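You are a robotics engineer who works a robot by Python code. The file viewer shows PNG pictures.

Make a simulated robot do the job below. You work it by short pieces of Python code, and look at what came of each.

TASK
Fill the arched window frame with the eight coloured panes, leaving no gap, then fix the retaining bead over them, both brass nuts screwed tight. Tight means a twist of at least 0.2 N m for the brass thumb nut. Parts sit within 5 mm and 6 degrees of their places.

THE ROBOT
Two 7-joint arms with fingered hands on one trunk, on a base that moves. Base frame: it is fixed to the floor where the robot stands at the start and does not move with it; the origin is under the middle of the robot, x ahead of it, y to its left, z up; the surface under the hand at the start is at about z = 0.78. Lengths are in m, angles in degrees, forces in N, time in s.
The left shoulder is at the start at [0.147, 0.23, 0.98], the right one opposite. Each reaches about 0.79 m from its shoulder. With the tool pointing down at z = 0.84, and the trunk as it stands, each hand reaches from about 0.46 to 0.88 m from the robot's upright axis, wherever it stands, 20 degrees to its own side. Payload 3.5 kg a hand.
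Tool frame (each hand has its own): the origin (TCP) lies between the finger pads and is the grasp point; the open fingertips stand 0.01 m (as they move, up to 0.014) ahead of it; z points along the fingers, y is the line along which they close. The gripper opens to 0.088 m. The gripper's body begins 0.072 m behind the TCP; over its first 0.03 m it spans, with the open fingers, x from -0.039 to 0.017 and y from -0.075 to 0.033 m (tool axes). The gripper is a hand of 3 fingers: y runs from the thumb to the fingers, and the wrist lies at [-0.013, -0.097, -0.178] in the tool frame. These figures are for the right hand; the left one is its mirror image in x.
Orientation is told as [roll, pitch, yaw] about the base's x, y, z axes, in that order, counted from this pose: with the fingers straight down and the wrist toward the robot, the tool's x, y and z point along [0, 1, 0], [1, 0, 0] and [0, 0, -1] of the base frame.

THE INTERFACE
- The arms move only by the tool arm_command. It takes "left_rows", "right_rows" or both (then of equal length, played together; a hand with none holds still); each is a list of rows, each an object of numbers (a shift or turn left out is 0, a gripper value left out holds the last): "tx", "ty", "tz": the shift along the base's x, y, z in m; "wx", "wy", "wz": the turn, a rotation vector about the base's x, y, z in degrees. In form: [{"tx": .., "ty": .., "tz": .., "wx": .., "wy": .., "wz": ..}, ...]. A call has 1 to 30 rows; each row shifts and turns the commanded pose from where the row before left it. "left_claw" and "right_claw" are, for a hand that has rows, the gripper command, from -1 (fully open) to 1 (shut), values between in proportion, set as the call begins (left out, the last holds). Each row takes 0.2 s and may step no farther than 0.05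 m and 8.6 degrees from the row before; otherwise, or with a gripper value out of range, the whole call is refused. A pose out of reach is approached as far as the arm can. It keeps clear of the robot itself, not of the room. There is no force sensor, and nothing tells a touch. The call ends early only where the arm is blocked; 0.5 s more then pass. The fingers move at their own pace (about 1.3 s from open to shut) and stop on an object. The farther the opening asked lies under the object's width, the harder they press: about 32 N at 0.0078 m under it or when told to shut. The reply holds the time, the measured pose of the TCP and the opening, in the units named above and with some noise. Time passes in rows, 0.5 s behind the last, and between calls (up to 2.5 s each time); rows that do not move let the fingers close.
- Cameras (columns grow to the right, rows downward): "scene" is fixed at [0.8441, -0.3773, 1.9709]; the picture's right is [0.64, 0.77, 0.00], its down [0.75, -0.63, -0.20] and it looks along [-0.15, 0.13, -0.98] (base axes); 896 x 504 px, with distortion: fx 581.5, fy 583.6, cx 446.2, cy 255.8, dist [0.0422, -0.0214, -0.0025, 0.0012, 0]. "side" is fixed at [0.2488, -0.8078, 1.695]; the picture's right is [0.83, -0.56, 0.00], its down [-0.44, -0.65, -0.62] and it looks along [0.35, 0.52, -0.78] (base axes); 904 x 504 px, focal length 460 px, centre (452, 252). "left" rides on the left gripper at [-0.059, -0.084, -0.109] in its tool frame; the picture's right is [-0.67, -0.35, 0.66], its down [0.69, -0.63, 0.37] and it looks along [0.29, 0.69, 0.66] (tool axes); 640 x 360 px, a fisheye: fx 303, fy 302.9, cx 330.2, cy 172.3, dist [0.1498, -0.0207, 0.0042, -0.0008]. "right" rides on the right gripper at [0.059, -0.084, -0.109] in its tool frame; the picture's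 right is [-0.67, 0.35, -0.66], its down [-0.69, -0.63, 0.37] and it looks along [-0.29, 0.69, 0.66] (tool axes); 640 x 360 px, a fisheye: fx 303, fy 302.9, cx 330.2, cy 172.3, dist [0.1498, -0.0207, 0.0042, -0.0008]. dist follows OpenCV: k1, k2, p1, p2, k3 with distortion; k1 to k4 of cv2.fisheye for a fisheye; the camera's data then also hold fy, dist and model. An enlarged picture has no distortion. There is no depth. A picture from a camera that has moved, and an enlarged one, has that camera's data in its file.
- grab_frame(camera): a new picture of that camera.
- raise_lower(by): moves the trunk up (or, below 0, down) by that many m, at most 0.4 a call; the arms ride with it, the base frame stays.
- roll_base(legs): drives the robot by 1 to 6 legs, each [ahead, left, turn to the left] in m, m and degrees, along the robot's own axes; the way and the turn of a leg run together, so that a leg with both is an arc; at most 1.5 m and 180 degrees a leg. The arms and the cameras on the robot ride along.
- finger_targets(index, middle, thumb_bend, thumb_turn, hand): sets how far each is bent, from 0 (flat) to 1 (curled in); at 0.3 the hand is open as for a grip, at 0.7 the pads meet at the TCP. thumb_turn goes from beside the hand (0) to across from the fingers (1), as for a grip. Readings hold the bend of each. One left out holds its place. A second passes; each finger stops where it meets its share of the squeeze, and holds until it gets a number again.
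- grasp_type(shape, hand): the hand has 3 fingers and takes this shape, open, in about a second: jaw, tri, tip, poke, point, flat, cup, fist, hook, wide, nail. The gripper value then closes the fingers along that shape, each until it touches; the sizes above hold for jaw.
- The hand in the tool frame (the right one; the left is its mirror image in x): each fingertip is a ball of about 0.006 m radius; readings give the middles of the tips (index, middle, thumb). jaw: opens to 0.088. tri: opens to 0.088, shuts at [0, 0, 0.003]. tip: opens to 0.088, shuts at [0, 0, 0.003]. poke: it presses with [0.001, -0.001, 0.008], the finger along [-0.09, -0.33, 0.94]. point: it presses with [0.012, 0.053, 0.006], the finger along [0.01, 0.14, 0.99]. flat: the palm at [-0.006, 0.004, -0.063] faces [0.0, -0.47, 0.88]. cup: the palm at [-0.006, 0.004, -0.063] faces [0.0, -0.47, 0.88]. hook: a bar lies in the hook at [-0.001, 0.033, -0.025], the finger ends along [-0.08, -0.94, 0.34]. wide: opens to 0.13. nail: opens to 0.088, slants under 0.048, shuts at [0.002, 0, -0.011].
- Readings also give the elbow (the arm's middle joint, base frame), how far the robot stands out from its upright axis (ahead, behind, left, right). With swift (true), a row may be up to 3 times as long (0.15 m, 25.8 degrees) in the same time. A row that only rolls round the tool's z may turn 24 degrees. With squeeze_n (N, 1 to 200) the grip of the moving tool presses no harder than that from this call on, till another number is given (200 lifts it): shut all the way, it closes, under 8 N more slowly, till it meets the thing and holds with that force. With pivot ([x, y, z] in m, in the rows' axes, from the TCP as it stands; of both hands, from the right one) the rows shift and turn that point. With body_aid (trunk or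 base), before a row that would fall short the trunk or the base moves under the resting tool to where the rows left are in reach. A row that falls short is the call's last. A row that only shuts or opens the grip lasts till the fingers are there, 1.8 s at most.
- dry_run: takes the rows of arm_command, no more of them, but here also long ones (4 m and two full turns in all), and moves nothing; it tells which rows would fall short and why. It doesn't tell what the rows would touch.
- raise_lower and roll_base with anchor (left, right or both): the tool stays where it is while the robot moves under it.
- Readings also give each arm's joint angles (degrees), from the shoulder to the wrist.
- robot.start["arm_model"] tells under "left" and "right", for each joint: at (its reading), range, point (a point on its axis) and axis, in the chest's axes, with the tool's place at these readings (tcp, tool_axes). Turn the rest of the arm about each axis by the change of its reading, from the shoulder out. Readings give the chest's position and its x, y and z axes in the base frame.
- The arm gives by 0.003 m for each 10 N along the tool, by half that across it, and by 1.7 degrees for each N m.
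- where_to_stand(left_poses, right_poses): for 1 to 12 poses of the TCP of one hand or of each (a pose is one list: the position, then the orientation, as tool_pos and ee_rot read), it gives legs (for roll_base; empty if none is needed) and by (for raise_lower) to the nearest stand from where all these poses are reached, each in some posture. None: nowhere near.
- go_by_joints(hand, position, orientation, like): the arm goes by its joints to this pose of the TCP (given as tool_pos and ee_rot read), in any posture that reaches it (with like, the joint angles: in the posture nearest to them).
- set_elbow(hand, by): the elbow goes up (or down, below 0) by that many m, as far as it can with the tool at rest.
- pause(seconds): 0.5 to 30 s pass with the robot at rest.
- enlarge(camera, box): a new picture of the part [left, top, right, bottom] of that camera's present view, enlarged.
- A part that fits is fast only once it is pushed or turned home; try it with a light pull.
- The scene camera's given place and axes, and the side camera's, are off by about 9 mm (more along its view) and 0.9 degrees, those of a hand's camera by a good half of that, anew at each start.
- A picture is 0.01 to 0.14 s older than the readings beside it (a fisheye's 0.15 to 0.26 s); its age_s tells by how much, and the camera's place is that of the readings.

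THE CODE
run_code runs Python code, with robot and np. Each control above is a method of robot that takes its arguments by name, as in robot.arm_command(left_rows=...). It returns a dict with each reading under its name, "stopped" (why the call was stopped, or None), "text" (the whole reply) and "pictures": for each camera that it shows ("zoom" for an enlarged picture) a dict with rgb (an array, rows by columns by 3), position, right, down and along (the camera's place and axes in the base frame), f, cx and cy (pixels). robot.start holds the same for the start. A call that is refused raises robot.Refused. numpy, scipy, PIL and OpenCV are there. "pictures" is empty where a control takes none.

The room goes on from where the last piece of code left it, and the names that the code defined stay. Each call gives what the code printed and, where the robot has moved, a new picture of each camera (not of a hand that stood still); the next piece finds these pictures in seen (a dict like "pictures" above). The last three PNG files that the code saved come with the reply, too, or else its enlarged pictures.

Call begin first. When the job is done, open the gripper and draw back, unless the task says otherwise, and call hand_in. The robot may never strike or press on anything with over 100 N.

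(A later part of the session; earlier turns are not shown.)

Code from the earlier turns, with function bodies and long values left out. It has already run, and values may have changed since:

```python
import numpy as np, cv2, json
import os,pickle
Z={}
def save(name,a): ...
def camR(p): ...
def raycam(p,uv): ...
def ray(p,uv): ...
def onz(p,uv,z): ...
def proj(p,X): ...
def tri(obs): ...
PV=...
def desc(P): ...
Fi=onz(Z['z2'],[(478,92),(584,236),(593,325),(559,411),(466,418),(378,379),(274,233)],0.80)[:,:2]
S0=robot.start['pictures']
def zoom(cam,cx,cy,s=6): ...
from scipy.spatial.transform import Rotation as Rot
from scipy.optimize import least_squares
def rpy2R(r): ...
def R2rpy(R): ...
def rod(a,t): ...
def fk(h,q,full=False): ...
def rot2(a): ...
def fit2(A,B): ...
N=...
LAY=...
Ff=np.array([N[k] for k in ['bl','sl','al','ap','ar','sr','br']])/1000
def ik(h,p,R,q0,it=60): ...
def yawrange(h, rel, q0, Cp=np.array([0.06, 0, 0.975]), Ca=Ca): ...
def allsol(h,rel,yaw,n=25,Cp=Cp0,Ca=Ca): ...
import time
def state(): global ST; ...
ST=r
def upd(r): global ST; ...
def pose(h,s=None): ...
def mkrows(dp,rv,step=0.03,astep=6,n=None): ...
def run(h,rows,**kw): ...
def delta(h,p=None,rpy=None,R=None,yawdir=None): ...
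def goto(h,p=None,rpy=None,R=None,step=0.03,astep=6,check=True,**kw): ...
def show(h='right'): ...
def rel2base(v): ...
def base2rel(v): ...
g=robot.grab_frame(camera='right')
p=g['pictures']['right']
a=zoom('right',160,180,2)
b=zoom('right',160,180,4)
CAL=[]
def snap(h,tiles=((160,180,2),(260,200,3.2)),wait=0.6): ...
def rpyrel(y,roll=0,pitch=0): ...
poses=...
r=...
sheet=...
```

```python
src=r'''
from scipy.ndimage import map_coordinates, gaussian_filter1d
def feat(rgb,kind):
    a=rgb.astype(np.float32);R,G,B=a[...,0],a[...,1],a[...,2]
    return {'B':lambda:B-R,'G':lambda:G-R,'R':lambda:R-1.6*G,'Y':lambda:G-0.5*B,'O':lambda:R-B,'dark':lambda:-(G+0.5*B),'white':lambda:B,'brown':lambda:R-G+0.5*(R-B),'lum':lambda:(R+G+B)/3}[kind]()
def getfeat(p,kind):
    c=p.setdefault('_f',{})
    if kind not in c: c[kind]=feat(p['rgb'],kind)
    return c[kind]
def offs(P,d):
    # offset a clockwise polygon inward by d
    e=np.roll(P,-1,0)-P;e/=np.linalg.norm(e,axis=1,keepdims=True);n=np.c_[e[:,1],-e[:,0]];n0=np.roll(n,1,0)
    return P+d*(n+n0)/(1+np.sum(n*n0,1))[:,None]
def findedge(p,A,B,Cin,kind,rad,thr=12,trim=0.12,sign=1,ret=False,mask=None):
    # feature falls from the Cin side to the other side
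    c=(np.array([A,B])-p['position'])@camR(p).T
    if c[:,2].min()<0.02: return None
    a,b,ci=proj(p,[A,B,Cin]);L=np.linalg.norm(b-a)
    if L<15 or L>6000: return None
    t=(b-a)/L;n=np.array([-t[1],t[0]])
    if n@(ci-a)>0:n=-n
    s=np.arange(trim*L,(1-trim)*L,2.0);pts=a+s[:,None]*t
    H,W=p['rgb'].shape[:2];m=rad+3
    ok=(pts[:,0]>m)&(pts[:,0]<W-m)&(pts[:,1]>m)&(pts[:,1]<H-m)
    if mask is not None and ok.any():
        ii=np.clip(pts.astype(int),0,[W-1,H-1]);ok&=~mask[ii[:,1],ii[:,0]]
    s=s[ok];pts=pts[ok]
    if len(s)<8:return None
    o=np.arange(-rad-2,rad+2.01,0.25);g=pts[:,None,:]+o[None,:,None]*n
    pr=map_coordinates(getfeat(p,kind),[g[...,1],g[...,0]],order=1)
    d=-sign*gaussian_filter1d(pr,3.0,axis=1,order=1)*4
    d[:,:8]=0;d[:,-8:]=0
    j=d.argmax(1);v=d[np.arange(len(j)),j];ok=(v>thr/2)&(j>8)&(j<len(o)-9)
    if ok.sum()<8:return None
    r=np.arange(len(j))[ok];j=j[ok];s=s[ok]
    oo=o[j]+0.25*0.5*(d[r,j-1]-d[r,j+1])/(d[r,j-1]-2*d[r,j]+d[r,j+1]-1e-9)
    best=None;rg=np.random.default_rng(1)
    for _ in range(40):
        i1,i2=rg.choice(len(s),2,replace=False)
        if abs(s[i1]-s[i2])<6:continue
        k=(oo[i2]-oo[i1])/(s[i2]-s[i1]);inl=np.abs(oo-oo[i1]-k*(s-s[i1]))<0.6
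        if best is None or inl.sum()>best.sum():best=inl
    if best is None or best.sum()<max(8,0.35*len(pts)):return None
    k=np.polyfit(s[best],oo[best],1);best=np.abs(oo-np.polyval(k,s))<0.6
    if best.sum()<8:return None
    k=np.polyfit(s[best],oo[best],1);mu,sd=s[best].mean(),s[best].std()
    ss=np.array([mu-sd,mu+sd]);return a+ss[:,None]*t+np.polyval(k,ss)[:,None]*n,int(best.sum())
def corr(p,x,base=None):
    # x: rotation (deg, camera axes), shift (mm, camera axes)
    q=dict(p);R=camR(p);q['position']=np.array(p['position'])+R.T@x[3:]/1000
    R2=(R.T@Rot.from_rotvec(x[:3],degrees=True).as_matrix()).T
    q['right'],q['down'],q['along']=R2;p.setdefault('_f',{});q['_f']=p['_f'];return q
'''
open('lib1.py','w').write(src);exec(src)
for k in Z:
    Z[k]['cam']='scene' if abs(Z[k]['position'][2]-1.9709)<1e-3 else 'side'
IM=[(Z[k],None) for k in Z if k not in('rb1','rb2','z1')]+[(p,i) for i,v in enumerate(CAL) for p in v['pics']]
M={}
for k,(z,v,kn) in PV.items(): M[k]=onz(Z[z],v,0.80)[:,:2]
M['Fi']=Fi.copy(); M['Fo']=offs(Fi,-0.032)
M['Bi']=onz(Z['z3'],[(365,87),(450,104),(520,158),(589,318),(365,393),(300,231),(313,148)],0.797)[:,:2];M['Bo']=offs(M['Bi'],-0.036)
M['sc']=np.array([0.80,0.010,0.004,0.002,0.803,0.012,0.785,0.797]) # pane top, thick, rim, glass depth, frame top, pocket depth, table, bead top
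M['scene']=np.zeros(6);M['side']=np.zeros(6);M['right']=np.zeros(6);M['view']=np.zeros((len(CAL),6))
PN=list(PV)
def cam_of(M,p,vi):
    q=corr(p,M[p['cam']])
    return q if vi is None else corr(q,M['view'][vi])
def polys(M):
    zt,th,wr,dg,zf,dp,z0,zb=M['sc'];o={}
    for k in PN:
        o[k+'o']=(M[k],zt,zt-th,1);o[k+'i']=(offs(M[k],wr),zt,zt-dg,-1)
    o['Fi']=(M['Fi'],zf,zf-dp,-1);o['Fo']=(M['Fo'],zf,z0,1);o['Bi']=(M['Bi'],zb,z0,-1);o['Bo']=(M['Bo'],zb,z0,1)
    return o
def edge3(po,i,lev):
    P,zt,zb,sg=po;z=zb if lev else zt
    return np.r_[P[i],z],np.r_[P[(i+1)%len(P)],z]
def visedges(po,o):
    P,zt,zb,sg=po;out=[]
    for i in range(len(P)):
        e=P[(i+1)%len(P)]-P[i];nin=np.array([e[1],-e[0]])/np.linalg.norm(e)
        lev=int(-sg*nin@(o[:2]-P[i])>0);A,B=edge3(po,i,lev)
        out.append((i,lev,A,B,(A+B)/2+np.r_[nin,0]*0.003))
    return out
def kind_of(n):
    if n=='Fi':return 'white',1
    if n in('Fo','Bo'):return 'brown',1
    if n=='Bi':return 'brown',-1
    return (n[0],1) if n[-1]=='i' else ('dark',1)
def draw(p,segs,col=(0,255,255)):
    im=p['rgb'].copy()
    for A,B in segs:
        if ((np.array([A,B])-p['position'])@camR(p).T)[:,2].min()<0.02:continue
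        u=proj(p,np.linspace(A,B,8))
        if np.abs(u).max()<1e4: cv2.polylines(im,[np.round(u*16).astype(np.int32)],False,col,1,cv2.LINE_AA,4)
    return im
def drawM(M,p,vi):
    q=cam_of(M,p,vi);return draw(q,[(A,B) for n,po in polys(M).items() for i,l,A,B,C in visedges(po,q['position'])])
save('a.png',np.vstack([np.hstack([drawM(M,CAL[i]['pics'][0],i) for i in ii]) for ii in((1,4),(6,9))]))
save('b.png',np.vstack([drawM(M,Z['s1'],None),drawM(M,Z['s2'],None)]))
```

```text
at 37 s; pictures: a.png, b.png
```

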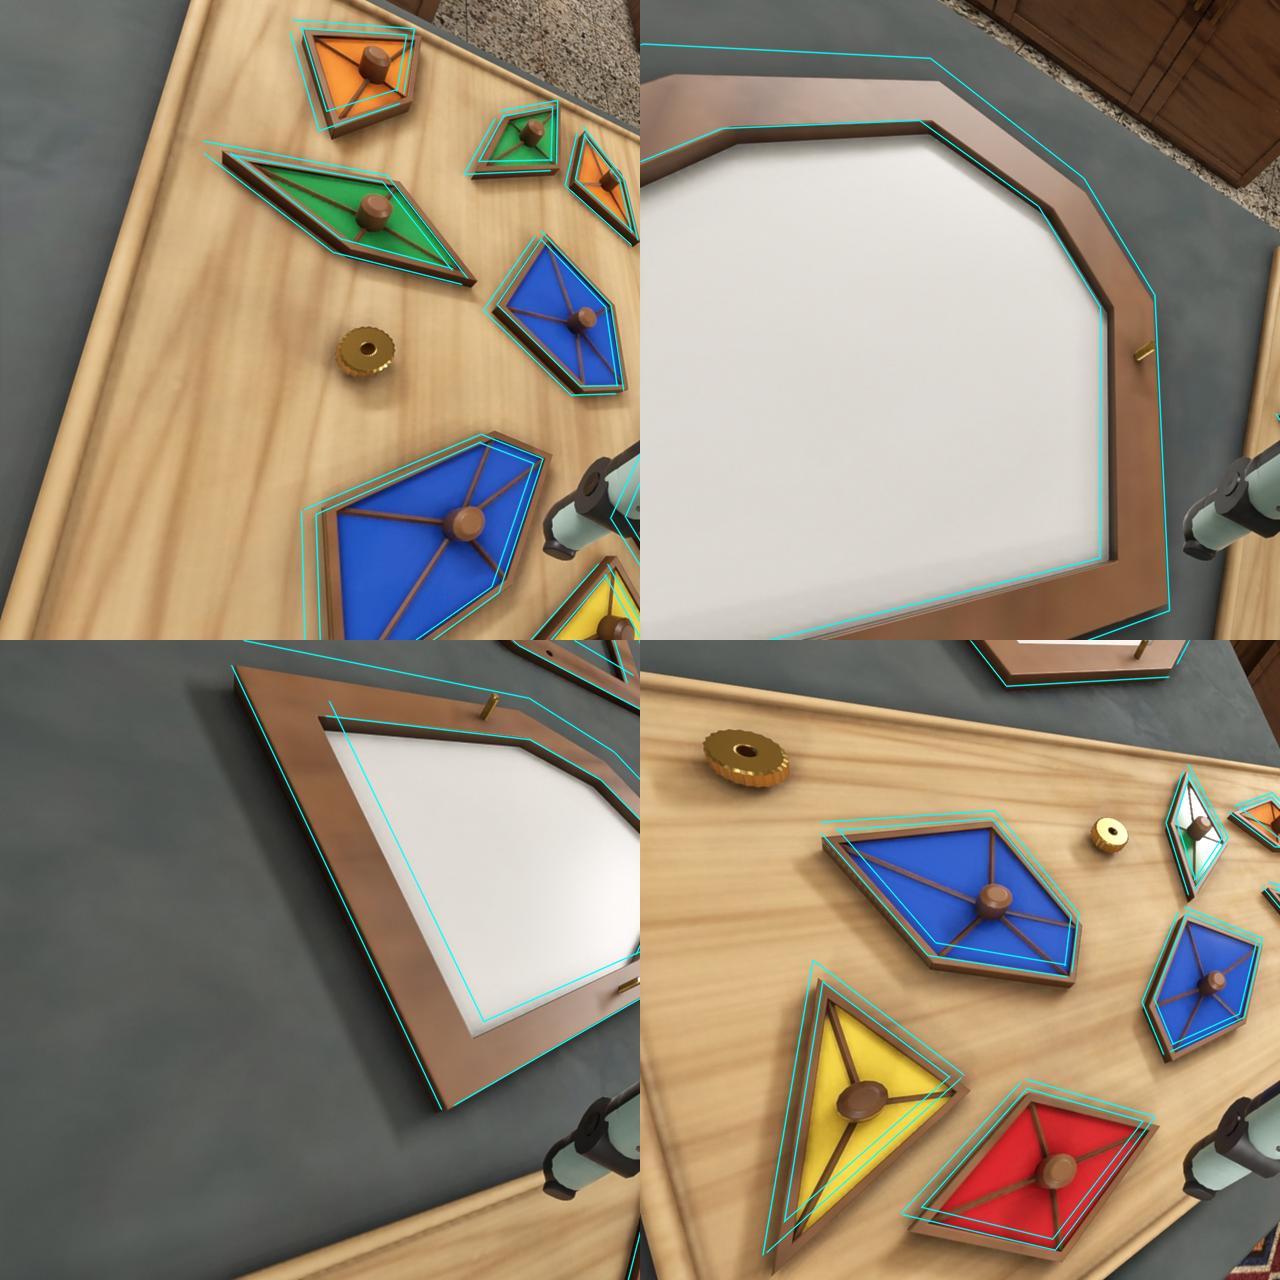

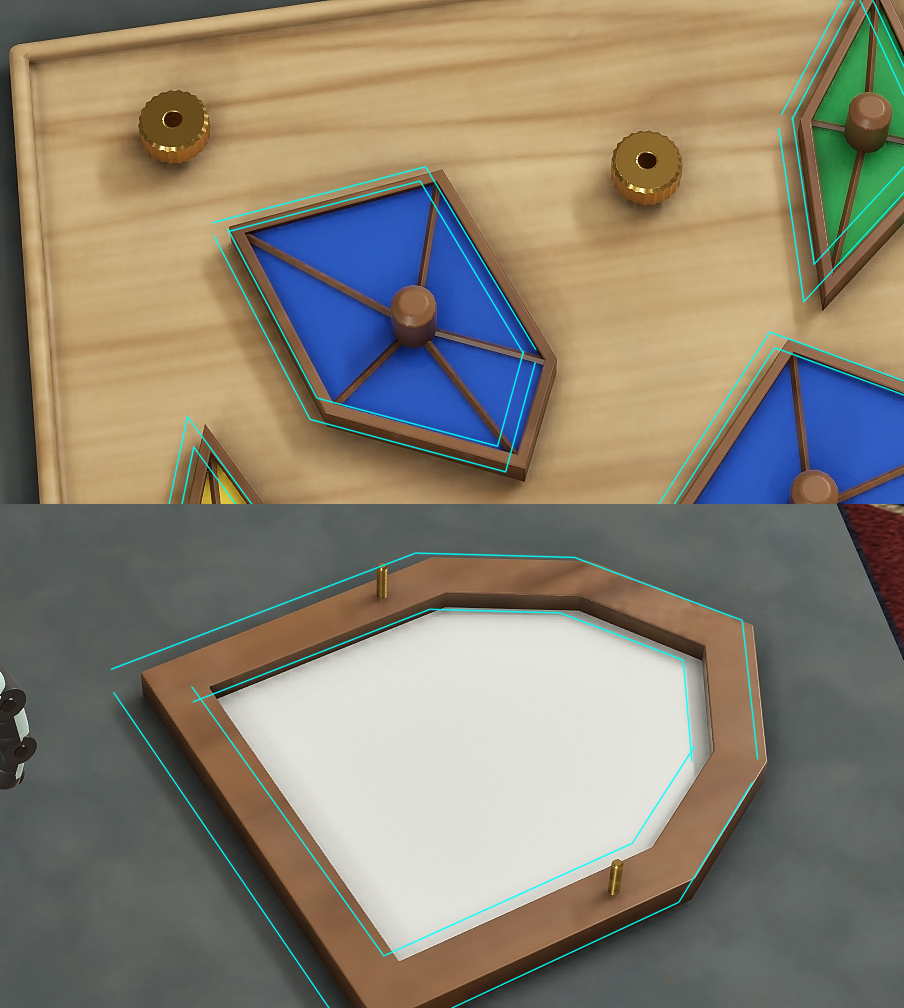

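```python
src=r'''
def collect(M,IM,rad,outer=True):
    ob=[];PO=polys(M)
    for ii,(p,vi) in enumerate(IM):
        q=cam_of(M,p,vi)
        for n,po in PO.items():
            if n[-1]=='o' and n not in('Fo','Bo') and not outer: continue
            kind,sg=kind_of(n)
            for i,lev,A,B,C in visedges(po,q['position']):
                r=findedge(q,A,B,C,kind,rad,sign=sg,thr=12 if kind!='brown' else 7)
                if r is not None:
                    ob.append((ii,n,i,lev,raycam(p,r[0]),r[1]))
    return ob
def solveBA(M,IM,ob,keys,fs=1.0,vs=(0.08,0.5),nfev=8):
    shapes=[(k,M[k].shape,M[k].size) for k in keys]
    sc=np.concatenate([np.full(M[k].size,1.0 if k in('scene','side','right','left','view') else 1e-3) for k in keys])
    x0=np.concatenate([M[k].ravel() for k in keys])/sc
    def un(x):
        x=x*sc;m=dict(M);i=0
        for k,s,n in shapes:m[k]=x[i:i+n].reshape(s);i+=n
        return m
    PO=polys(M);idx={};c=0
    for n,po in PO.items():idx[n]=c;c+=2*len(po[0])
    ia=np.array([idx[n]+lev*len(PO[n][0])+i for _,n,i,lev,_2,_3 in ob]);ib=np.array([idx[n]+lev*len(PO[n][0])+(i+1)%len(PO[n][0]) for _,n,i,lev,_2,_3 in ob])
    groups={};gi=[]
    for p,vi in IM: gi.append(groups.setdefault((p['cam'],vi),(len(groups),p,vi))[0])
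    im=np.array([gi[o[0]] for o in ob]);D=np.array([o[4] for o in ob]);F=np.array([IM[o[0]][0]['f'] for o in ob]);Wt=np.sqrt(np.minimum([o[5] for o in ob],40)/40)
    def f(x):
        m=un(x);V=np.vstack([np.c_[po[0],np.full(len(po[0]),z)] for po in polys(m).values() for z in po[1:3]])
        cs=[cam_of(m,p,vi) for _,p,vi in groups.values()];O=np.array([q['position'] for q in cs])[im];R=np.array([camR(q) for q in cs])[im]
        n=np.cross(V[ia]-O,V[ib]-O);n=np.einsum('nij,nj->ni',R,n);n/=np.linalg.norm(n[:,:2],axis=1,keepdims=True)
        r=np.einsum('nj,nkj->nk',n,D/D[:,:,2:])*(F*Wt)[:,None]/0.4
        pri=[m[c]/np.array([.7,.7,.7,7,7,7]) for c in('scene','side','right','left') if c in keys]+[(m['view']/np.repeat(vs,3)).ravel(),(x-x0)/30]
        return np.concatenate([r.ravel()]+pri)
    x=x0.copy();nr=2*len(ob)
    for it in range(nfev):
        r=f(x);J=np.array([(f(x+1e-3*e)-r)/1e-3 for e in np.eye(len(x))]).T if it%3==0 else J
        w=np.ones(len(r));w[:nr]=1/(1+(r[:nr]/(fs/0.4))**2)
        x=x-np.linalg.solve(J.T@(J*w[:,None]),J.T@(w*r))
    r=f(x)[:nr].reshape(-1,2)*0.4
    return un(x),r
'''
open('lib2.py','w').write(src);exec(src)
t0=time.time()
ob=collect(M,IM,28,False);print(len(ob),time.time()-t0)
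M,r=solveBA(M,IM,ob,['scene','side','right','Fi','Fo','Bi','Bo']+PN,fs=8);print(np.median(abs(r)),time.time()-t0)
keys=['scene','side','right','Fi','Fo','Bi','Bo','sc','view']+PN
for rad,outer,fs in((14,False,3),(6,True,1.5),(4,True,0.7)):
    ob=collect(M,IM,rad,outer)
    M,r=solveBA(M,IM,ob,keys,fs=fs);print(len(ob),np.median(abs(r)),np.mean(abs(r)>1),time.time()-t0)
for k in('scene','side','right','sc','view'):print(k,M[k])
save('a.png',np.vstack([np.hstack([drawM(M,CAL[i]['pics'][0],i) for i in ii]) for ii in((1,4),(6,9))]))
save('b.png',np.vstack([drawM(M,Z['s1'],None),drawM(M,Z['s2'],None)]))
```

```text
535 4.6202712059021
0.5038105990454915 6.144436836242676
577 0.17212828072729813 0.06499133448873484 12.532015562057495
930 0.14630373249865603 0.07634408602150537 21.211024522781372
918 0.12318985770789373 0.03431372549019608 29.40757393836975
scene [ 0.0753 -0.3832 -0.2637 -0.7092  2.6356  4.1577]
side [-0.629  -0.7492 -0.3198  6.0528 -4.0418 -0.0963]
right [-0.0124  0.2596  0.0713  0.2404  1.8345 -1.6027]
sc [0.7979 0.0112 0.0041 0.0023 0.7978 0.0116 0.7901 0.7899]
view [[ 0.0131  0.0335  0.0109  0.3203 -0.3652  0.0928]
 [ 0.0203  0.0303 -0.0329  0.1233 -0.7664 -0.382 ]
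 [ 0.0781 -0.0316  0.0384 -0.6225 -0.4505  0.4478]
 [-0.0178  0.015  -0.0841  0.0571  1.3476 -0.5533]
 [-0.0262 -0.0207 -0.0086  0.5943  0.2937 -0.1037]
 [-0.0294  0.0783  0.012   0.0846  0.1173  0.2526]
 [ 0.0278  0.0659  0.0732  0.9705 -0.4393  0.6291]
 [-0.0229 -0.1191 -0.0228 -0.5661 -0.2544  0.3831]
 [-0.0294 -0.0398  0.0092 -0.6327  0.3007 -0.6497]
 [-0.0138 -0.0084  0.0057 -0.3276  0.2258 -0.1247]]
at 37 s; pictures: a.png, b.png
```

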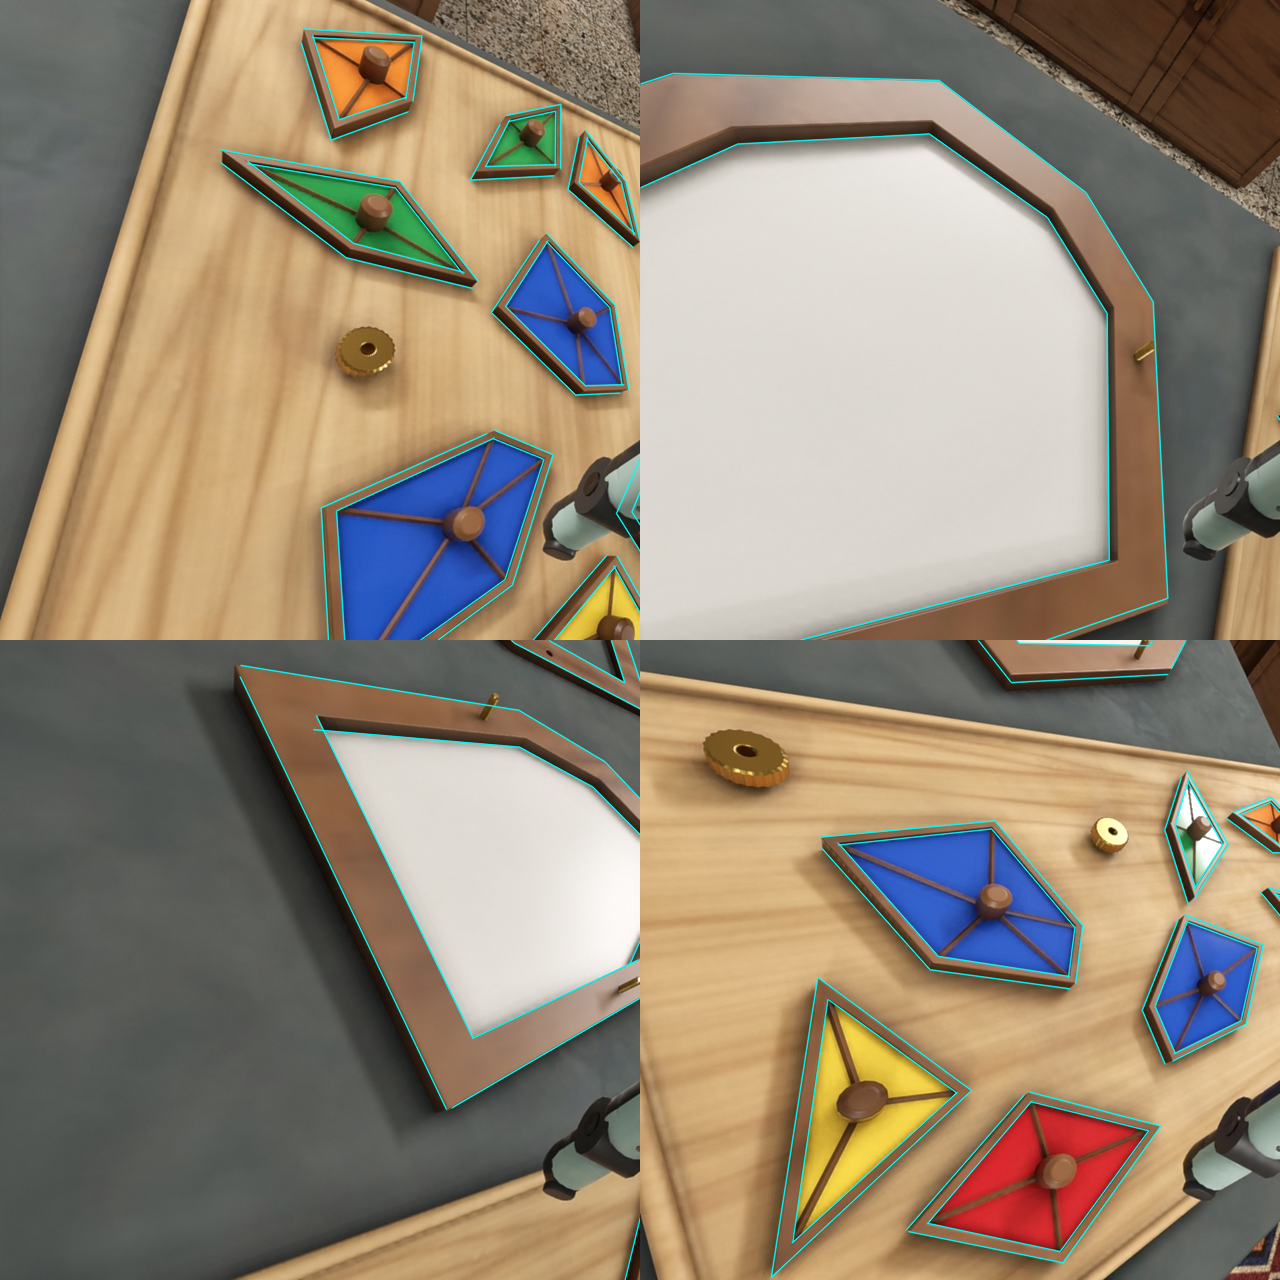

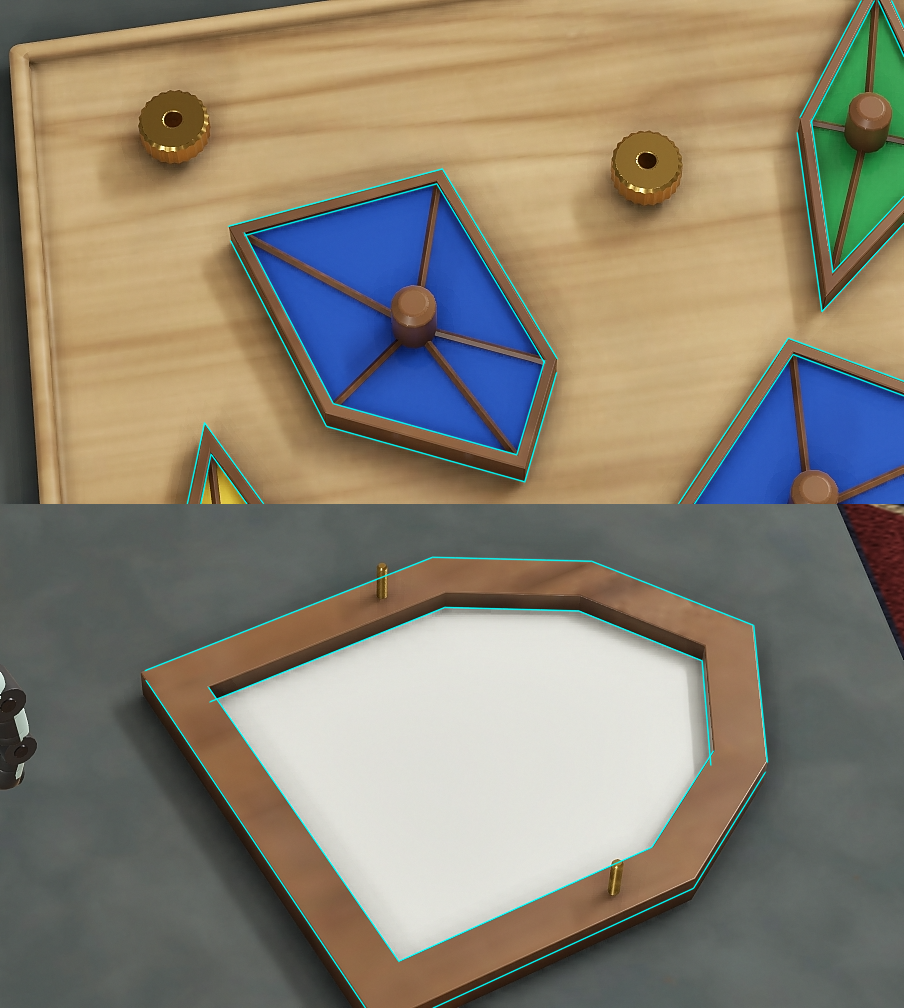

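```python
def polys(M):
    zt,th,wr,dg,zf,dp,z0,zb=M['sc'];o={}
    for k in PN:
        o[k+'o']=(M[k],zt,zt-th,1);o[k+'i']=(offs(M[k],wr),zt,zt-dg,-1)
    o['Fi']=(M['Fi'],zf,zf-dp,-1);o['Fo']=(M['Fo'],zf,zf,1);o['Bi']=(M['Bi'],zb,zb,-1);o['Bo']=(M['Bo'],zb,zb,1)
    return o
M['Fo']=offs(M['Fi'],-0.032);M['sc'][7]=0.791
for rad,outer,fs in((8,True,1.5),(4,True,0.7),(3,True,0.5)):
    ob=collect(M,IM,rad,outer)
    M,r=solveBA(M,IM,ob,keys,fs=fs,vs=(0.07,0.6));print(len(ob),np.median(abs(r)),np.mean(abs(r)>1))
for k in('scene','side','right','sc'):print(k,M[k])
for k in PN+['Fi','Fo','Bi','Bo']:print(k,desc(M[k]))
def C(p): return corr(p,M[p['cam']])
def cen(P):
    Q=np.roll(P,-1,0);c=P[:,0]*Q[:,1]-P[:,1]*Q[:,0];return ((P+Q)*c[:,None]).sum(0)/(3*c.sum())
print('knob',tri([(C(Z['A']),(633,286)),(C(Z['s1']),(413,302))]),cen(M['B1']))
print('nut',tri([(C(Z['B']),(749,51)),(C(Z['s1']),(646,160))]))
print('hole',tri([(C(Z['z3']),(557,185)),(C(Z['s3']),(385,112))]),tri([(C(Z['z3']),(290,275)),(C(Z['s3']),(492,392))]))
for k,(z,v,kn) in PV.items(): print(k,onz(C(Z[z]),kn,0.8135)[0],cen(M[k]))
save('a.png',np.vstack([drawM(M,Z['s3'],None),drawM(M,Z['sd_f2'],None)]));save('b.png',np.vstack([drawM(M,Z['z3'],None),drawM(M,Z['z2'],None)]))
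```

```text
904 0.1485955028061087 0.1006637168141593
914 0.11875662510136736 0.032275711159737416
918 0.11723570812125578 0.010348583877995643
scene [ 0.0417 -0.4004 -0.2584 -0.0688  2.0039  3.7652]
side [-0.6356 -0.7352 -0.314   5.8017 -4.046  -0.4328]
right [-0.0288  0.2519  0.0611 -0.0016  1.8191 -1.5262]
sc [0.7973 0.0112 0.0041 0.0023 0.7972 0.0114 0.7901 0.7894]
Y (array([118.5,  83.8,  83.8]), array([45. , 45. , 89.9]), -3512)
B1 (array([80.4, 84.6, 41.6, 71.7, 80.2]), array([ 78.9, 102.1, 135. ,  90. , 134. ]), -8045)
R (array([70. , 80.4, 80.3, 70.1]), array([ 77.2, 108.4,  65.9, 108.4]), -5343)
B2 (array([41.6, 84.5, 80.5, 80.1, 71.8]), array([ 90. , 135. , 102.1,  78.9, 133.9]), -8045)
O1 (array([81.6, 73.8, 62.4, 69.8]), array([ 52.7, 106.7,  59.3, 141.4]), -4243)
G1 (array([72.9, 72.3, 79.9, 81.7]), array([ 45.1, 149. ,  45.9, 120. ]), -4183)
G2 (array([72.2, 72.8, 81.6, 79.8]), array([ 46. , 148.9,  45.2, 119.9]), -4182)
O2 (array([73.7, 81.7, 69.8, 62.5]), array([ 59.2, 106.8,  52.6, 141.4]), -4243)
Fi (array([145.9,  74.1,  75. ,  75.1,  74. , 146. , 205.4]), array([ 90.1, 148.9, 151.8, 118.6, 151.8, 148.9,  90. ]), -43051)
Fo (array([186.4,  88.6,  98.4, 106.1,  75.4, 193.3, 260.3]), array([ 90. , 148.9, 151.8, 118.4, 151.9, 149. ,  90. ]), -69306)
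Bi (array([ 78.6,  63.8, 138.8, 194.4, 139. ,  71. ,  66.6]), array([118.6, 151.7, 149. ,  90. ,  89.9, 148.9, 151.8]), -38510)
Bo (array([ 98.3,  88.5, 180.9, 260.1, 181.2,  88.6,  97.6]), array([118.6, 151.8, 148.9,  90. ,  89.9, 149. , 151.8]), -67521)
knob (array([ 0.466 , -0.4433,  0.8137]), [0.0005081105262383364, 0.0005077960666861022]) [ 0.4647 -0.4372]
nut (array([ 0.5693, -0.438 ,  0.8027]), [0.00012139666292441485, 0.00011884425499925876])
hole (array([0.9806, 0.2406, 0.7892]), [0.00017110550842411507, 0.0001712813088490049]) (array([0.8963, 0.0221, 0.7894]), [0.00012473753374274952, 0.0001252654741254338])
Y [ 0.362  -0.4914  0.8135] [ 0.3611 -0.4917]
B1 [ 0.4663 -0.4436  0.8135] [ 0.4647 -0.4372]
R [ 0.3874 -0.5773  0.8135] [ 0.3877 -0.5779]
B2 [ 0.5411 -0.5732  0.8135] [ 0.5467 -0.5721]
O1 [ 0.6561 -0.6816  0.8135] [ 0.6553 -0.68  ]
G1 [ 0.7048 -0.6156  0.8135] [ 0.7029 -0.6169]
G2 [ 0.6461 -0.4703  0.8135] [ 0.6471 -0.4716]
O2 [ 0.754  -0.5127  0.8135] [ 0.7557 -0.5116]
at 37 s; pictures: a.png, b.png
```

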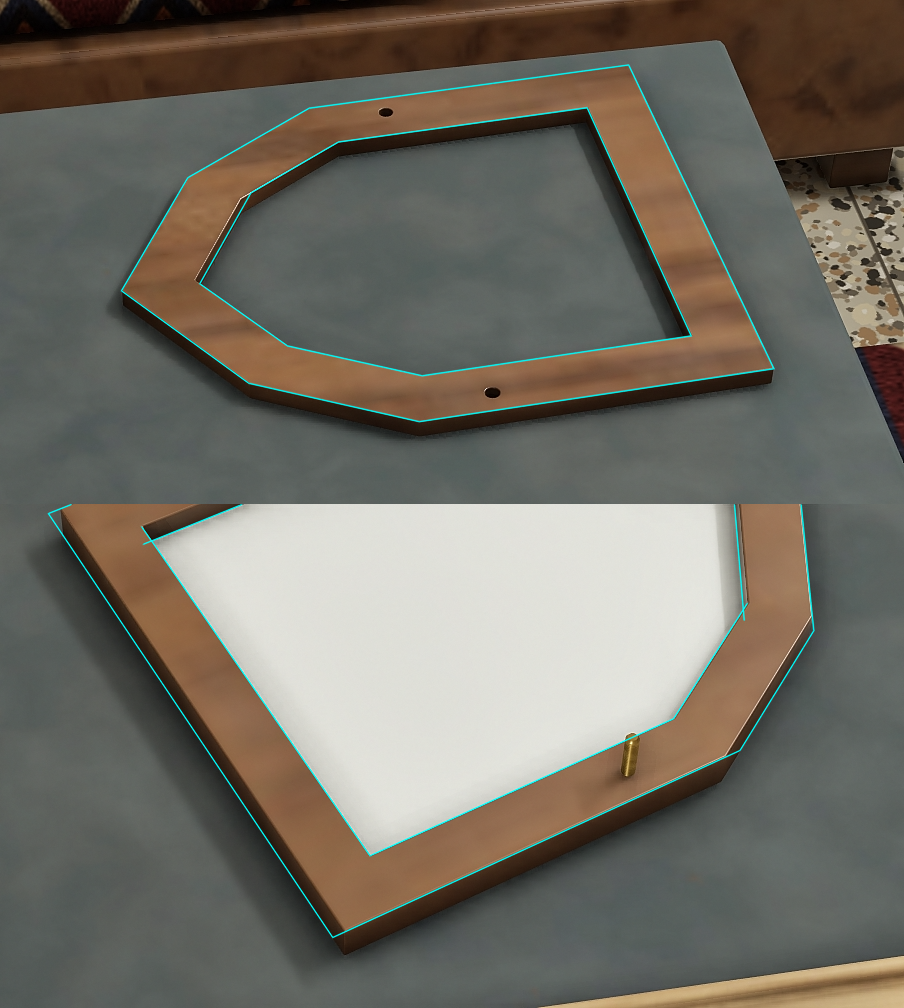

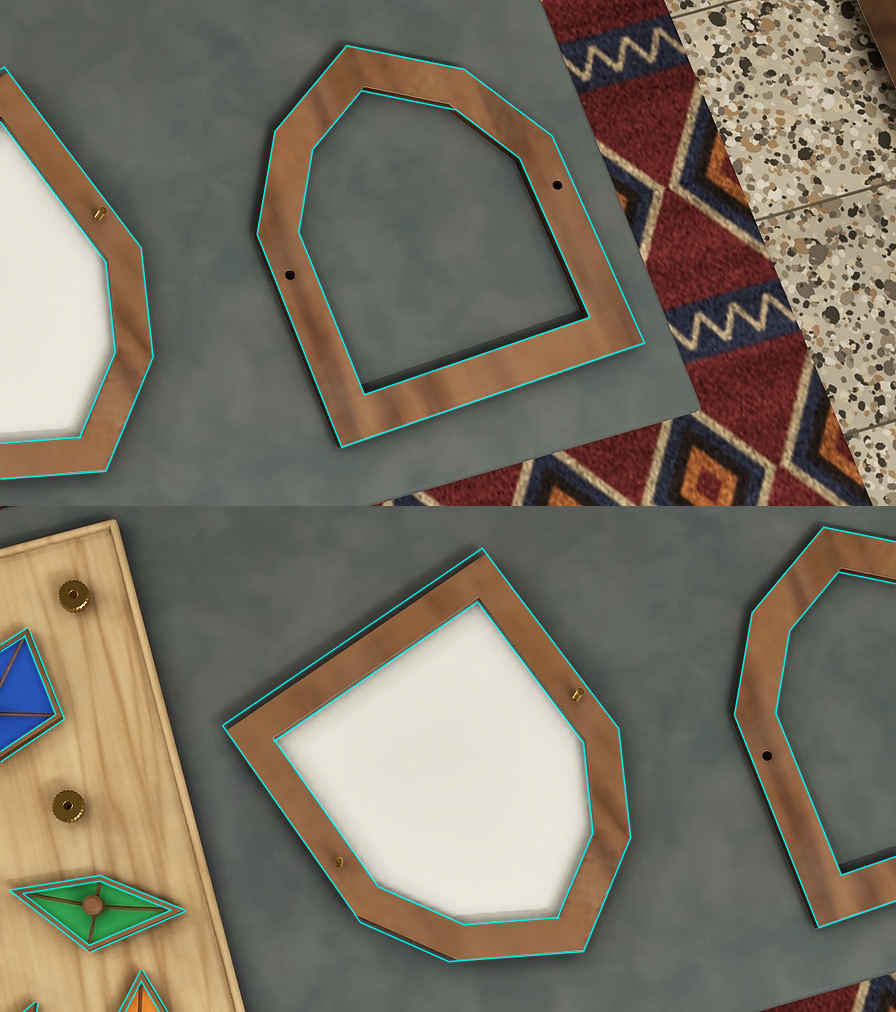

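```python
M['Fo']=offs(M['Fi'],-0.0273)
LAY['G1']=['ar','sr','mr','cr'];LAY['G2']=['ml','sl','al','cl']
FN=['bl','sl','al','ap','ar','sr','br']
KN={k:onz(C(Z[z]),kn,0.8137)[0,:2] for k,(z,v,kn) in PV.items()}
SH={k:M[k]-KN[k] for k in PN}   # shapes about the knob, at the tray's angle (=0)
def place(k,x): return SH[k]@rot2(x[2]).T+x[:2]
ta,tt,e=fit2(Ff,M['Fi'])
TG={}
for k in PN:
    Q=np.array([N[n] for n in LAY[k]])/1000@rot2(ta).T+tt;t,tr,e=fit2(SH[k],Q);TG[k]=np.r_[tr,t]
fe={'bl':[0,6],'br':[5,6],'yl':[6],'yr':[6],'ml':[0],'mr':[5],'sl':[0,1],'sr':[4,5],'al':[1,2],'ar':[3,4],'ap':[2,3]}
def sd(A,B,P):
    e=(B-A)/np.linalg.norm(B-A);return (P-A)@np.array([-e[1],e[0]])  # outside of a clockwise polygon is positive
CON=[]
for k in PN:
    L=LAY[k]
    for i in range(len(L)):
        a,b=L[i],L[(i+1)%len(L)];c=set(fe.get(a,[]))&set(fe.get(b,[]))
        if c: CON.append((k,i,'F',c.pop()))
        else:
            for k2 in PN[PN.index(k)+1:]:
                if a in LAY[k2] and b in LAY[k2]: CON.append((k,i,k2,LAY[k2].index(b)))
def gaps(T,Fi=None):
    Fi=M['Fi'] if Fi is None else Fi;out=[]
    for k,i,k2,j in CON:
        if k not in T or (k2!='F' and k2 not in T): out.append([np.nan,np.nan]);continue
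        P=place(k,T[k]);pp=P[[i,(i+1)%len(P)]]
        if k2=='F': out.append(-sd(Fi[j],Fi[(j+1)%7],pp))
        else: Q=place(k2,T[k2]);out.append(sd(Q[j],Q[(j+1)%len(Q)],pp))
    return np.array(out)*1000
def layout(gf,gp):
    want=np.array([gf if c[2]=='F' else gp for c in CON])[:,None]
    f=lambda x:(gaps(dict(zip(PN,x.reshape(-1,3)*[1e-3,1e-3,1])))-want).ravel()
    s=least_squares(f,(np.array([TG[k] for k in PN])/[1e-3,1e-3,1]).ravel());return dict(zip(PN,s.x.reshape(-1,3)*[1e-3,1e-3,1]))
TG=layout(0.8,0.8)
for c,g in zip(CON,gaps(TG)):print(c,np.round(g,2))
for k in PN:print(k,KN[k],TG[k])
pickle.dump((M,SH,KN,TG,CON),open('M.pkl','wb'))
for shp in('jaw','tri','tip','nail'):
    r=upd(robot.grasp_type(shape=shp,hand='right'))
    for c in(0,0.3,0.55,0.7):
        r=run('right',[dict(tx=0)],right_claw=c);print(shp,c,r['right_gripper_width'],r['right_fingertips'],r['right_bend'])
r=upd(robot.grasp_type(shape='jaw',hand='right'));r=run('right',[dict(tx=0)],right_claw=0.55)
```

```text
('Y', 0, 'F', 6) [0.78 0.74]
('Y', 1, 'B1', 1) [0.75 0.79]
('Y', 2, 'B2', 1) [0.76 0.78]
('B1', 0, 'R', 2) [0.69 0.78]
('B1', 2, 'F', 6) [0.76 0.73]
('B1', 3, 'F', 0) [0.75 0.76]
('B1', 4, 'G2', 3) [0.76 0.74]
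('R', 0, 'O2', 2) [0.74 0.74]
('R', 1, 'B2', 2) [0.77 0.8 ]
('R', 3, 'O1', 3) [0.79 0.79]
('B2', 0, 'F', 6) [0.79 0.78]
('B2', 3, 'G1', 2) [0.78 0.74]
('B2', 4, 'F', 5) [0.77 0.82]
('O1', 0, 'G2', 2) [0.77 0.75]
('O1', 1, 'F', 2) [0.81 0.75]
('O1', 2, 'O2', 3) [0.75 0.77]
('G1', 0, 'F', 4) [0.76 0.79]
('G1', 1, 'F', 5) [0.77 0.69]
('G1', 3, 'O2', 1) [0.7  0.78]
('G2', 0, 'F', 0) [0.75 0.79]
('G2', 1, 'F', 1) [0.77 0.73]
('O2', 0, 'F', 3) [0.7  0.78]
Y [ 0.3621 -0.4914] [ 0.66   -0.1755 36.7626]
B1 [ 0.4664 -0.4436] [   0.6954   -0.1178 -134.9485]
R [ 0.3875 -0.5773] [   0.7634   -0.1852 -152.6834]
B2 [ 0.5411 -0.5732] [ 0.6867 -0.2403 18.2318]
O1 [ 0.6561 -0.6815] [  0.8332  -0.1629 -23.5681]
G1 [ 0.7048 -0.6156] [   0.7718   -0.2644 -108.4183]
G2 [ 0.6462 -0.4703] [  0.7841  -0.1082 -64.1544]
O2 [ 0.754  -0.5126] [   0.8283   -0.2173 -118.1013]
jaw 0 0.0385 [[0.0056, 0.0239, 0.0036], [-0.009, 0.0265, 0.0025], [0.0011, -0.022, 0.0018]] [0.54, 0.52, 0.54, 1.0]
jaw 0.3 0.0271 [[0.0051, 0.0181, 0.0033], [-0.0095, 0.021, 0.0024], [0.0009, -0.0174, 0.0028]] [0.59, 0.57, 0.59, 1.0]
jaw 0.55 0.0195 [[0.0049, 0.0114, 0.0018], [-0.009, 0.0138, 0.0022], [0.0004, -0.0072, 0.0001]] [0.68, 0.64, 0.63, 1.0]
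jaw 0.7 0.0135 [[0.0054, 0.0092, 0.0029], [-0.0099, 0.0123, 0.0026], [0.0001, -0.0078, 0.0015]] [0.68, 0.65, 0.65, 1.0]
tri 0 0.0412 [[0.0069, 0.0274, 0.0036], [-0.0066, 0.0266, 0.0033], [0.0005, -0.0248, 0.0039]] [0.51, 0.51, 0.52, 1.0]
tri 0.3 0.0291 [[0.0073, 0.0208, 0.0031], [-0.0071, 0.0196, 0.0028], [0.0003, -0.0194, 0.0017]] [0.58, 0.57, 0.57, 1.0]
tri 0.55 0.0185 [[0.0073, 0.0148, 0.0034], [-0.0081, 0.0146, 0.0025], [0.0007, -0.0142, 0.0021]] [0.62, 0.62, 0.63, 1.0]
tri 0.7 0.0143 [[0.0076, 0.0109, 0.0037], [-0.0071, 0.0133, 0.003], [-0.0002, -0.0089, 0.0012]] [0.66, 0.64, 0.65, 1.0]
tip 0 0.0421 [[-0.0005, 0.0263, 0.0029], [-0.0073, -0.0035, -0.0389], [0.0001, -0.0284, 0.0026]] [0.5, 0.93, 0.52, 1.0]
tip 0.3 0.0302 [[0.0003, 0.0212, 0.0028], [-0.0073, -0.0035, -0.0389], [0.0005, -0.0223, 0.0017]] [0.56, 0.93, 0.56, 1.0]
tip 0.55 0.0162 [[0.0, 0.0139, 0.0032], [-0.0068, -0.0022, -0.0406], [0.0, -0.0138, 0.0025]] [0.64, 0.93, 0.63, 1.0]
tip 0.7 0.0138 [[0.0012, 0.0088, 0.0017], [-0.0068, -0.0022, -0.0406], [0.0007, -0.0093, 0.0009]] [0.69, 0.94, 0.65, 1.0]
nail 0 0.0443 [[0.0, 0.0277, -0.0106], [-0.0081, -0.0032, -0.0386], [-0.0004, -0.029, -0.0108]] [0.57, 0.93, 0.38, 1.0]
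nail 0.3 0.0305 [[0.0011, 0.0211, -0.0108], [-0.0083, -0.0033, -0.0397], [0.0003, -0.022, -0.0099]] [0.66, 0.93, 0.48, 1.0]
nail 0.55 0.0198 [[0.0017, 0.0165, -0.0111], [-0.0083, -0.0033, -0.0397], [0.0022, -0.0159, -0.01]] [0.71, 0.93, 0.5, 1.0]
nail 0.7 0.0116 [[0.002, 0.0115, -0.0102], [-0.0075, -0.0024, -0.0396], [0.0022, -0.0119, -0.0119]] [0.73, 0.93, 0.5, 1.0]
at 63 s; pictures: scene, right, side
```

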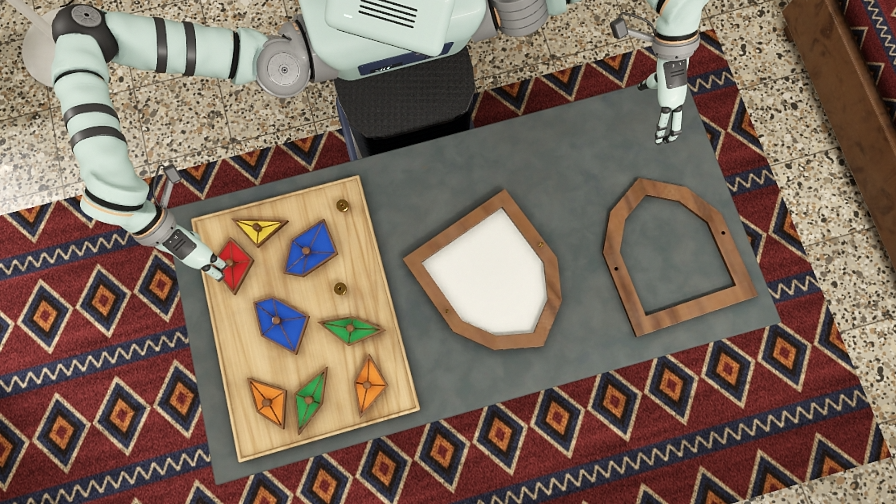

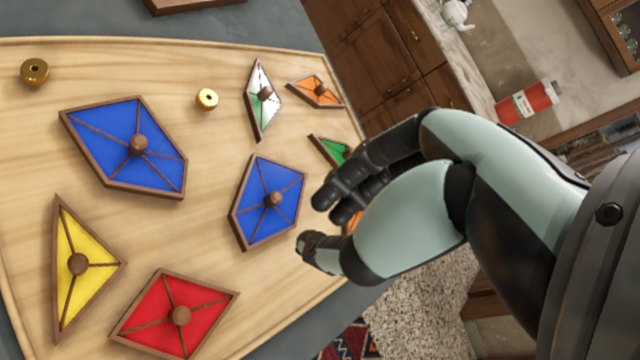

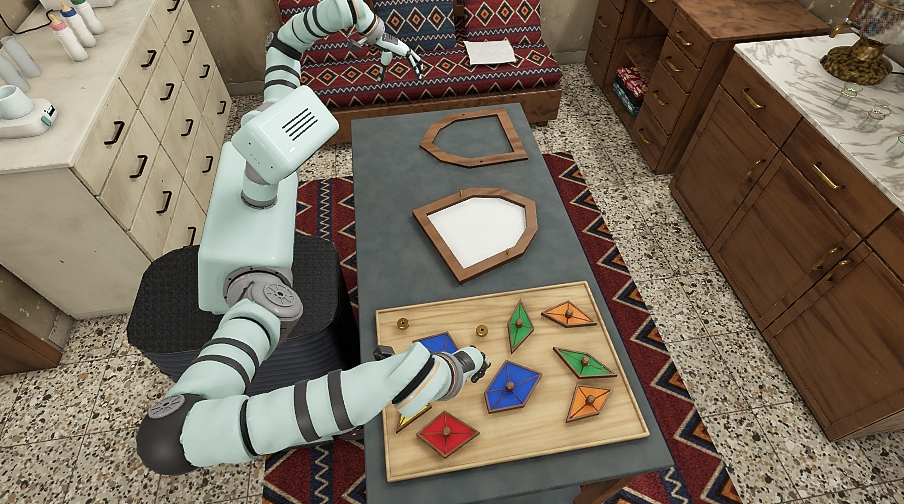

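```python
src=r'''
ZT,TH,WR,DG,ZF,DP=M['sc'][:6]
OBJ={}
for k in PN: OBJ[k]=[(SH[k],0,-TH,1,'dark',1),(offs(SH[k],WR),0,-DG,-1,k[0],1)]
FC=M['Fi'].mean(0)
OBJ['F']=[(M['Fi']-FC,0,-DP,-1,'white',1)]
def PT(x): return Rot.from_euler('ZYX',[x[5],x[4],x[3]],degrees=True).as_matrix() if False else (Rot.from_rotvec([x[3],x[4],0],degrees=True)*Rot.from_rotvec([0,0,x[5]],degrees=True)).as_matrix(),np.array(x[:3])
def T2x(R,t):
    z=R[:,2];ax=np.cross([0,0,1],z);s=np.linalg.norm(ax);rv=ax/max(s,1e-12)*np.arctan2(s,z[2])
    Rz=Rot.from_rotvec(-rv).as_matrix()@R
    return np.r_[t,np.degrees(rv[:2]),np.degrees(np.arctan2(Rz[1,0],Rz[0,0]))]
def objedges(k,x,o,only=None):
    R,t=PT(x);ol=R.T@(o-t);out=[]
    for j,(P,zt,zb,sg,kind,sign) in enumerate(OBJ[k]):
        if only is not None and j not in only: continue
        for i,lev,A,B,Cc in visedges((P,zt,zb,sg),ol): out.append((A,B,Cc,kind,sign))
    return out
def handmask(p):
    a=p['rgb'].astype(int);R,G,B=a[...,0],a[...,1],a[...,2]
    m=((G-R>8)&(B-R>3)&(G-B<30)&(G>B-5)&(G>90))
    m=cv2.morphologyEx(m.astype(np.uint8),cv2.MORPH_OPEN,np.ones((5,5),np.uint8))
    return cv2.dilate(m,np.ones((13,13),np.uint8))>0
def fitpose(X,pics,free,rads=(14,6,3),flat=(),verbose=True,inner_only=(),hand_prior=(0.07,0.7)):
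    # X: poses by name; free: names whose pose is fitted; hand pictures share one pose correction per hand
    X={k:np.array(v,float) for k,v in X.items()};hands=sorted({p['cam'] for p in pics if p['cam'] in('left','right')});V={h:np.zeros(6) for h in hands}
    def cams(V): return [corr(C(p),V[p['cam']]) if p['cam'] in V else C(p) for p in pics]
    scl=np.array([1e-3,1e-3,1e-3,1,1,1]);X0={k:X[k].copy() for k in free}
    for p in pics:
        if '_m' not in p:p['_m']=handmask(p)
    for rad in rads:
        ob=[]
        for ii,q in enumerate(cams(V)):
            for k,x in X.items():
                if k not in free and q['cam'] not in V: continue
                R,t=PT(x)
                for A,B,Cc,kind,sign in objedges(k,x,q['position']):
                    if kind=='dark' and (rad>7 or k in inner_only):continue
                    r=findedge(q,R@A+t,R@B+t,R@Cc+t,kind,rad,sign=sign,thr=7 if kind=='brown' else 12,mask=q['_m'])
                    if r is not None: ob.append((ii,k,A,B,raycam(q,r[0]),r[1],kind))
        if not ob: print('no edges');return X,None
        im=np.array([o[0] for o in ob]);names=list(X);ki=np.array([names.index(o[1]) for o in ob]);A=np.array([o[2] for o in ob]);B=np.array([o[3] for o in ob]);D=np.array([o[4] for o in ob]);D=D/D[:,:,2:]
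        Wt=np.array([pics[o[0]]['f']*np.sqrt(min(o[5],40)/40) for o in ob])/0.3
        def un(v):
            X2=dict(X);V2={}
            for i,k in enumerate(free):X2[k]=v[6*i:6*i+6]*scl
            for i,h in enumerate(hands):V2[h]=v[6*(len(free)+i):6*(len(free)+i)+6]
            return X2,V2
        def f(v):
            X2,V2=un(v);cs=cams(V2);O=np.array([q['position'] for q in cs])[im];Rc=np.array([camR(q) for q in cs])[im]
            Ts=[PT(X2[k]) for k in names];R=np.array([a for a,b in Ts])[ki];t=np.array([b for a,b in Ts])[ki]
            n=np.cross(np.einsum('nij,nj->ni',R,A)+t-O,np.einsum('nij,nj->ni',R,B)+t-O);n=np.einsum('nij,nj->ni',Rc,n);n/=np.linalg.norm(n[:,:2],axis=1,keepdims=True)
            r=np.einsum('nj,nkj->nk',n,D)*Wt[:,None]
            pri=[V2[h]/np.repeat(hand_prior,3) for h in hands]+[(X2[k]-X0[k])/scl/(np.array([10,10,.01,.01,.01,10]) if k in flat else np.array([10,10,5,5,5,10])) for k in free]
            return np.concatenate([r.ravel()]+pri)
        v=np.concatenate([X[k]/scl for k in free]+[V[h] for h in hands]);nr=2*len(ob)
        for it in range(14):
            r=f(v)
            if it%5==0:J=np.array([(f(v+1e-3*e)-r)/1e-3 for e in np.eye(len(v))]).T
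            fs=max(0.6,rad*0.6**it)/0.3;w=np.ones(len(r));w[:nr]=1/(1+(r[:nr]/fs)**2)
            H=J.T@(J*w[:,None]);v=v-np.linalg.solve(H,J.T@(w*r))
        X,V=un(v)
    r=np.abs(f(v)[:nr].reshape(-1,2)*0.3).max(1);sg=np.sqrt(np.diag(np.linalg.inv(H)))
    info=dict(V=V,cams=cams(V),sig={k:sg[6*i:6*i+6] for i,k in enumerate(free)},n={})
    for k in free:
        n={c:(int(sum(1 for o,e in zip(ob,r) if o[1]==k and pics[o[0]]['cam']==c and e<1)),int(sum(1 for o in ob if o[1]==k and pics[o[0]]['cam']==c))) for c in sorted({p['cam'] for p in pics})}
        info['n'][k]=n
        if verbose:print('fit',k,np.round(X[k][:3]*1000,2),np.round(X[k][3:],2),'sig',np.round(info['sig'][k],2),n)
    if verbose and hands:print('  view',{h:np.round(V[h],2) for h in hands},'med',round(float(np.median(r)),2))
    return X,info
def overlay(q,X):
    segs=[]
    for k,x in X.items():
        R,t=PT(x);segs+=[(R@A+t,R@B+t) for A,B,*_ in objedges(k,x,q['position'])]
    return draw(q,segs)
def zoomat(cam,P,s=6):
    u=proj(C(dict(S0[cam],cam=cam)),P)[0];return zoom(cam,u[0],u[1],s)
def sheet(ims,w=640):
    ims=[cv2.resize(a,(int(a.shape[1]*506/a.shape[0]),506),interpolation=cv2.INTER_AREA) if a.shape[0]!=506 else a for a in ims]
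    return np.hstack(ims)
def crop(a,w=600):
    m=(a.shape[1]-w)//2;return a[:,m:m+w] if m>0 else a
def look(P,h='right',wait=0.5,tiles=((310,235,3),(200,180,2))):
    if wait: upd(robot.pause(seconds=wait))
    return [zoomat('scene',P),zoomat('side',P)]+([zoom(h,*t) for t in tiles] if h else [])
'''
open('lib3.py','w').write(src);exec(src)
XP={k:np.r_[KN[k],ZT,0,0,0] for k in PN};XP['F']=np.r_[FC,ZF,0,0,0]
for k in PN:print(k,base2rel(np.r_[KN[k],0]),base2rel(np.r_[TG[k][:2],0]),TG[k][2])
r=upd(robot.grasp_type(shape='tri',hand='right'));r=run('right',[dict(tx=0)],right_claw=0.15)
r=upd(robot.go_by_joints(hand='right',position=list(np.r_[KN['B2'],0.93]),orientation=[0,0,-24],like=[115,70,-65,110,110,-100,90]));show()
```

```text
Y [ 0.3868 -0.3801  0.    ] [0.5298 0.03   0.    ] 36.76261882789883
B1 [ 0.4625 -0.2939  0.    ] [0.5385 0.0971 0.    ] -134.94853768359735
R [ 0.4451 -0.4481  0.    ] [0.6282 0.0633 0.    ] -152.68338591050284
B2 [ 0.5836 -0.3816  0.    ] [ 0.5806 -0.0184  0.    ] 18.23178315966769
O1 [ 0.7329 -0.4336  0.    ] [0.6827 0.1122 0.    ] -23.56813165313954
G1 [ 0.7503 -0.3535  0.    ] [ 0.6681 -0.0055  0.    ] -108.41832861727072
G2 [ 0.6375 -0.2449  0.    ] [0.6156 0.142  0.    ] -64.15444423670752
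O2 [ 0.7532 -0.2394  0.    ] [0.7005 0.0605 0.    ] -118.10133972028213
right [0.5411, -0.5734, 0.9314] [0.0, 0.4, -24.0] w 0.0364 q [90.9, 102.9, -51.1, 106.2, 112.4, -81.0, 55.3] el [0.1641, -0.5495, 1.0463] base [0.1642, 0.0135, -24.1] t 66.7
at 67 s; pictures: scene, right, side
```

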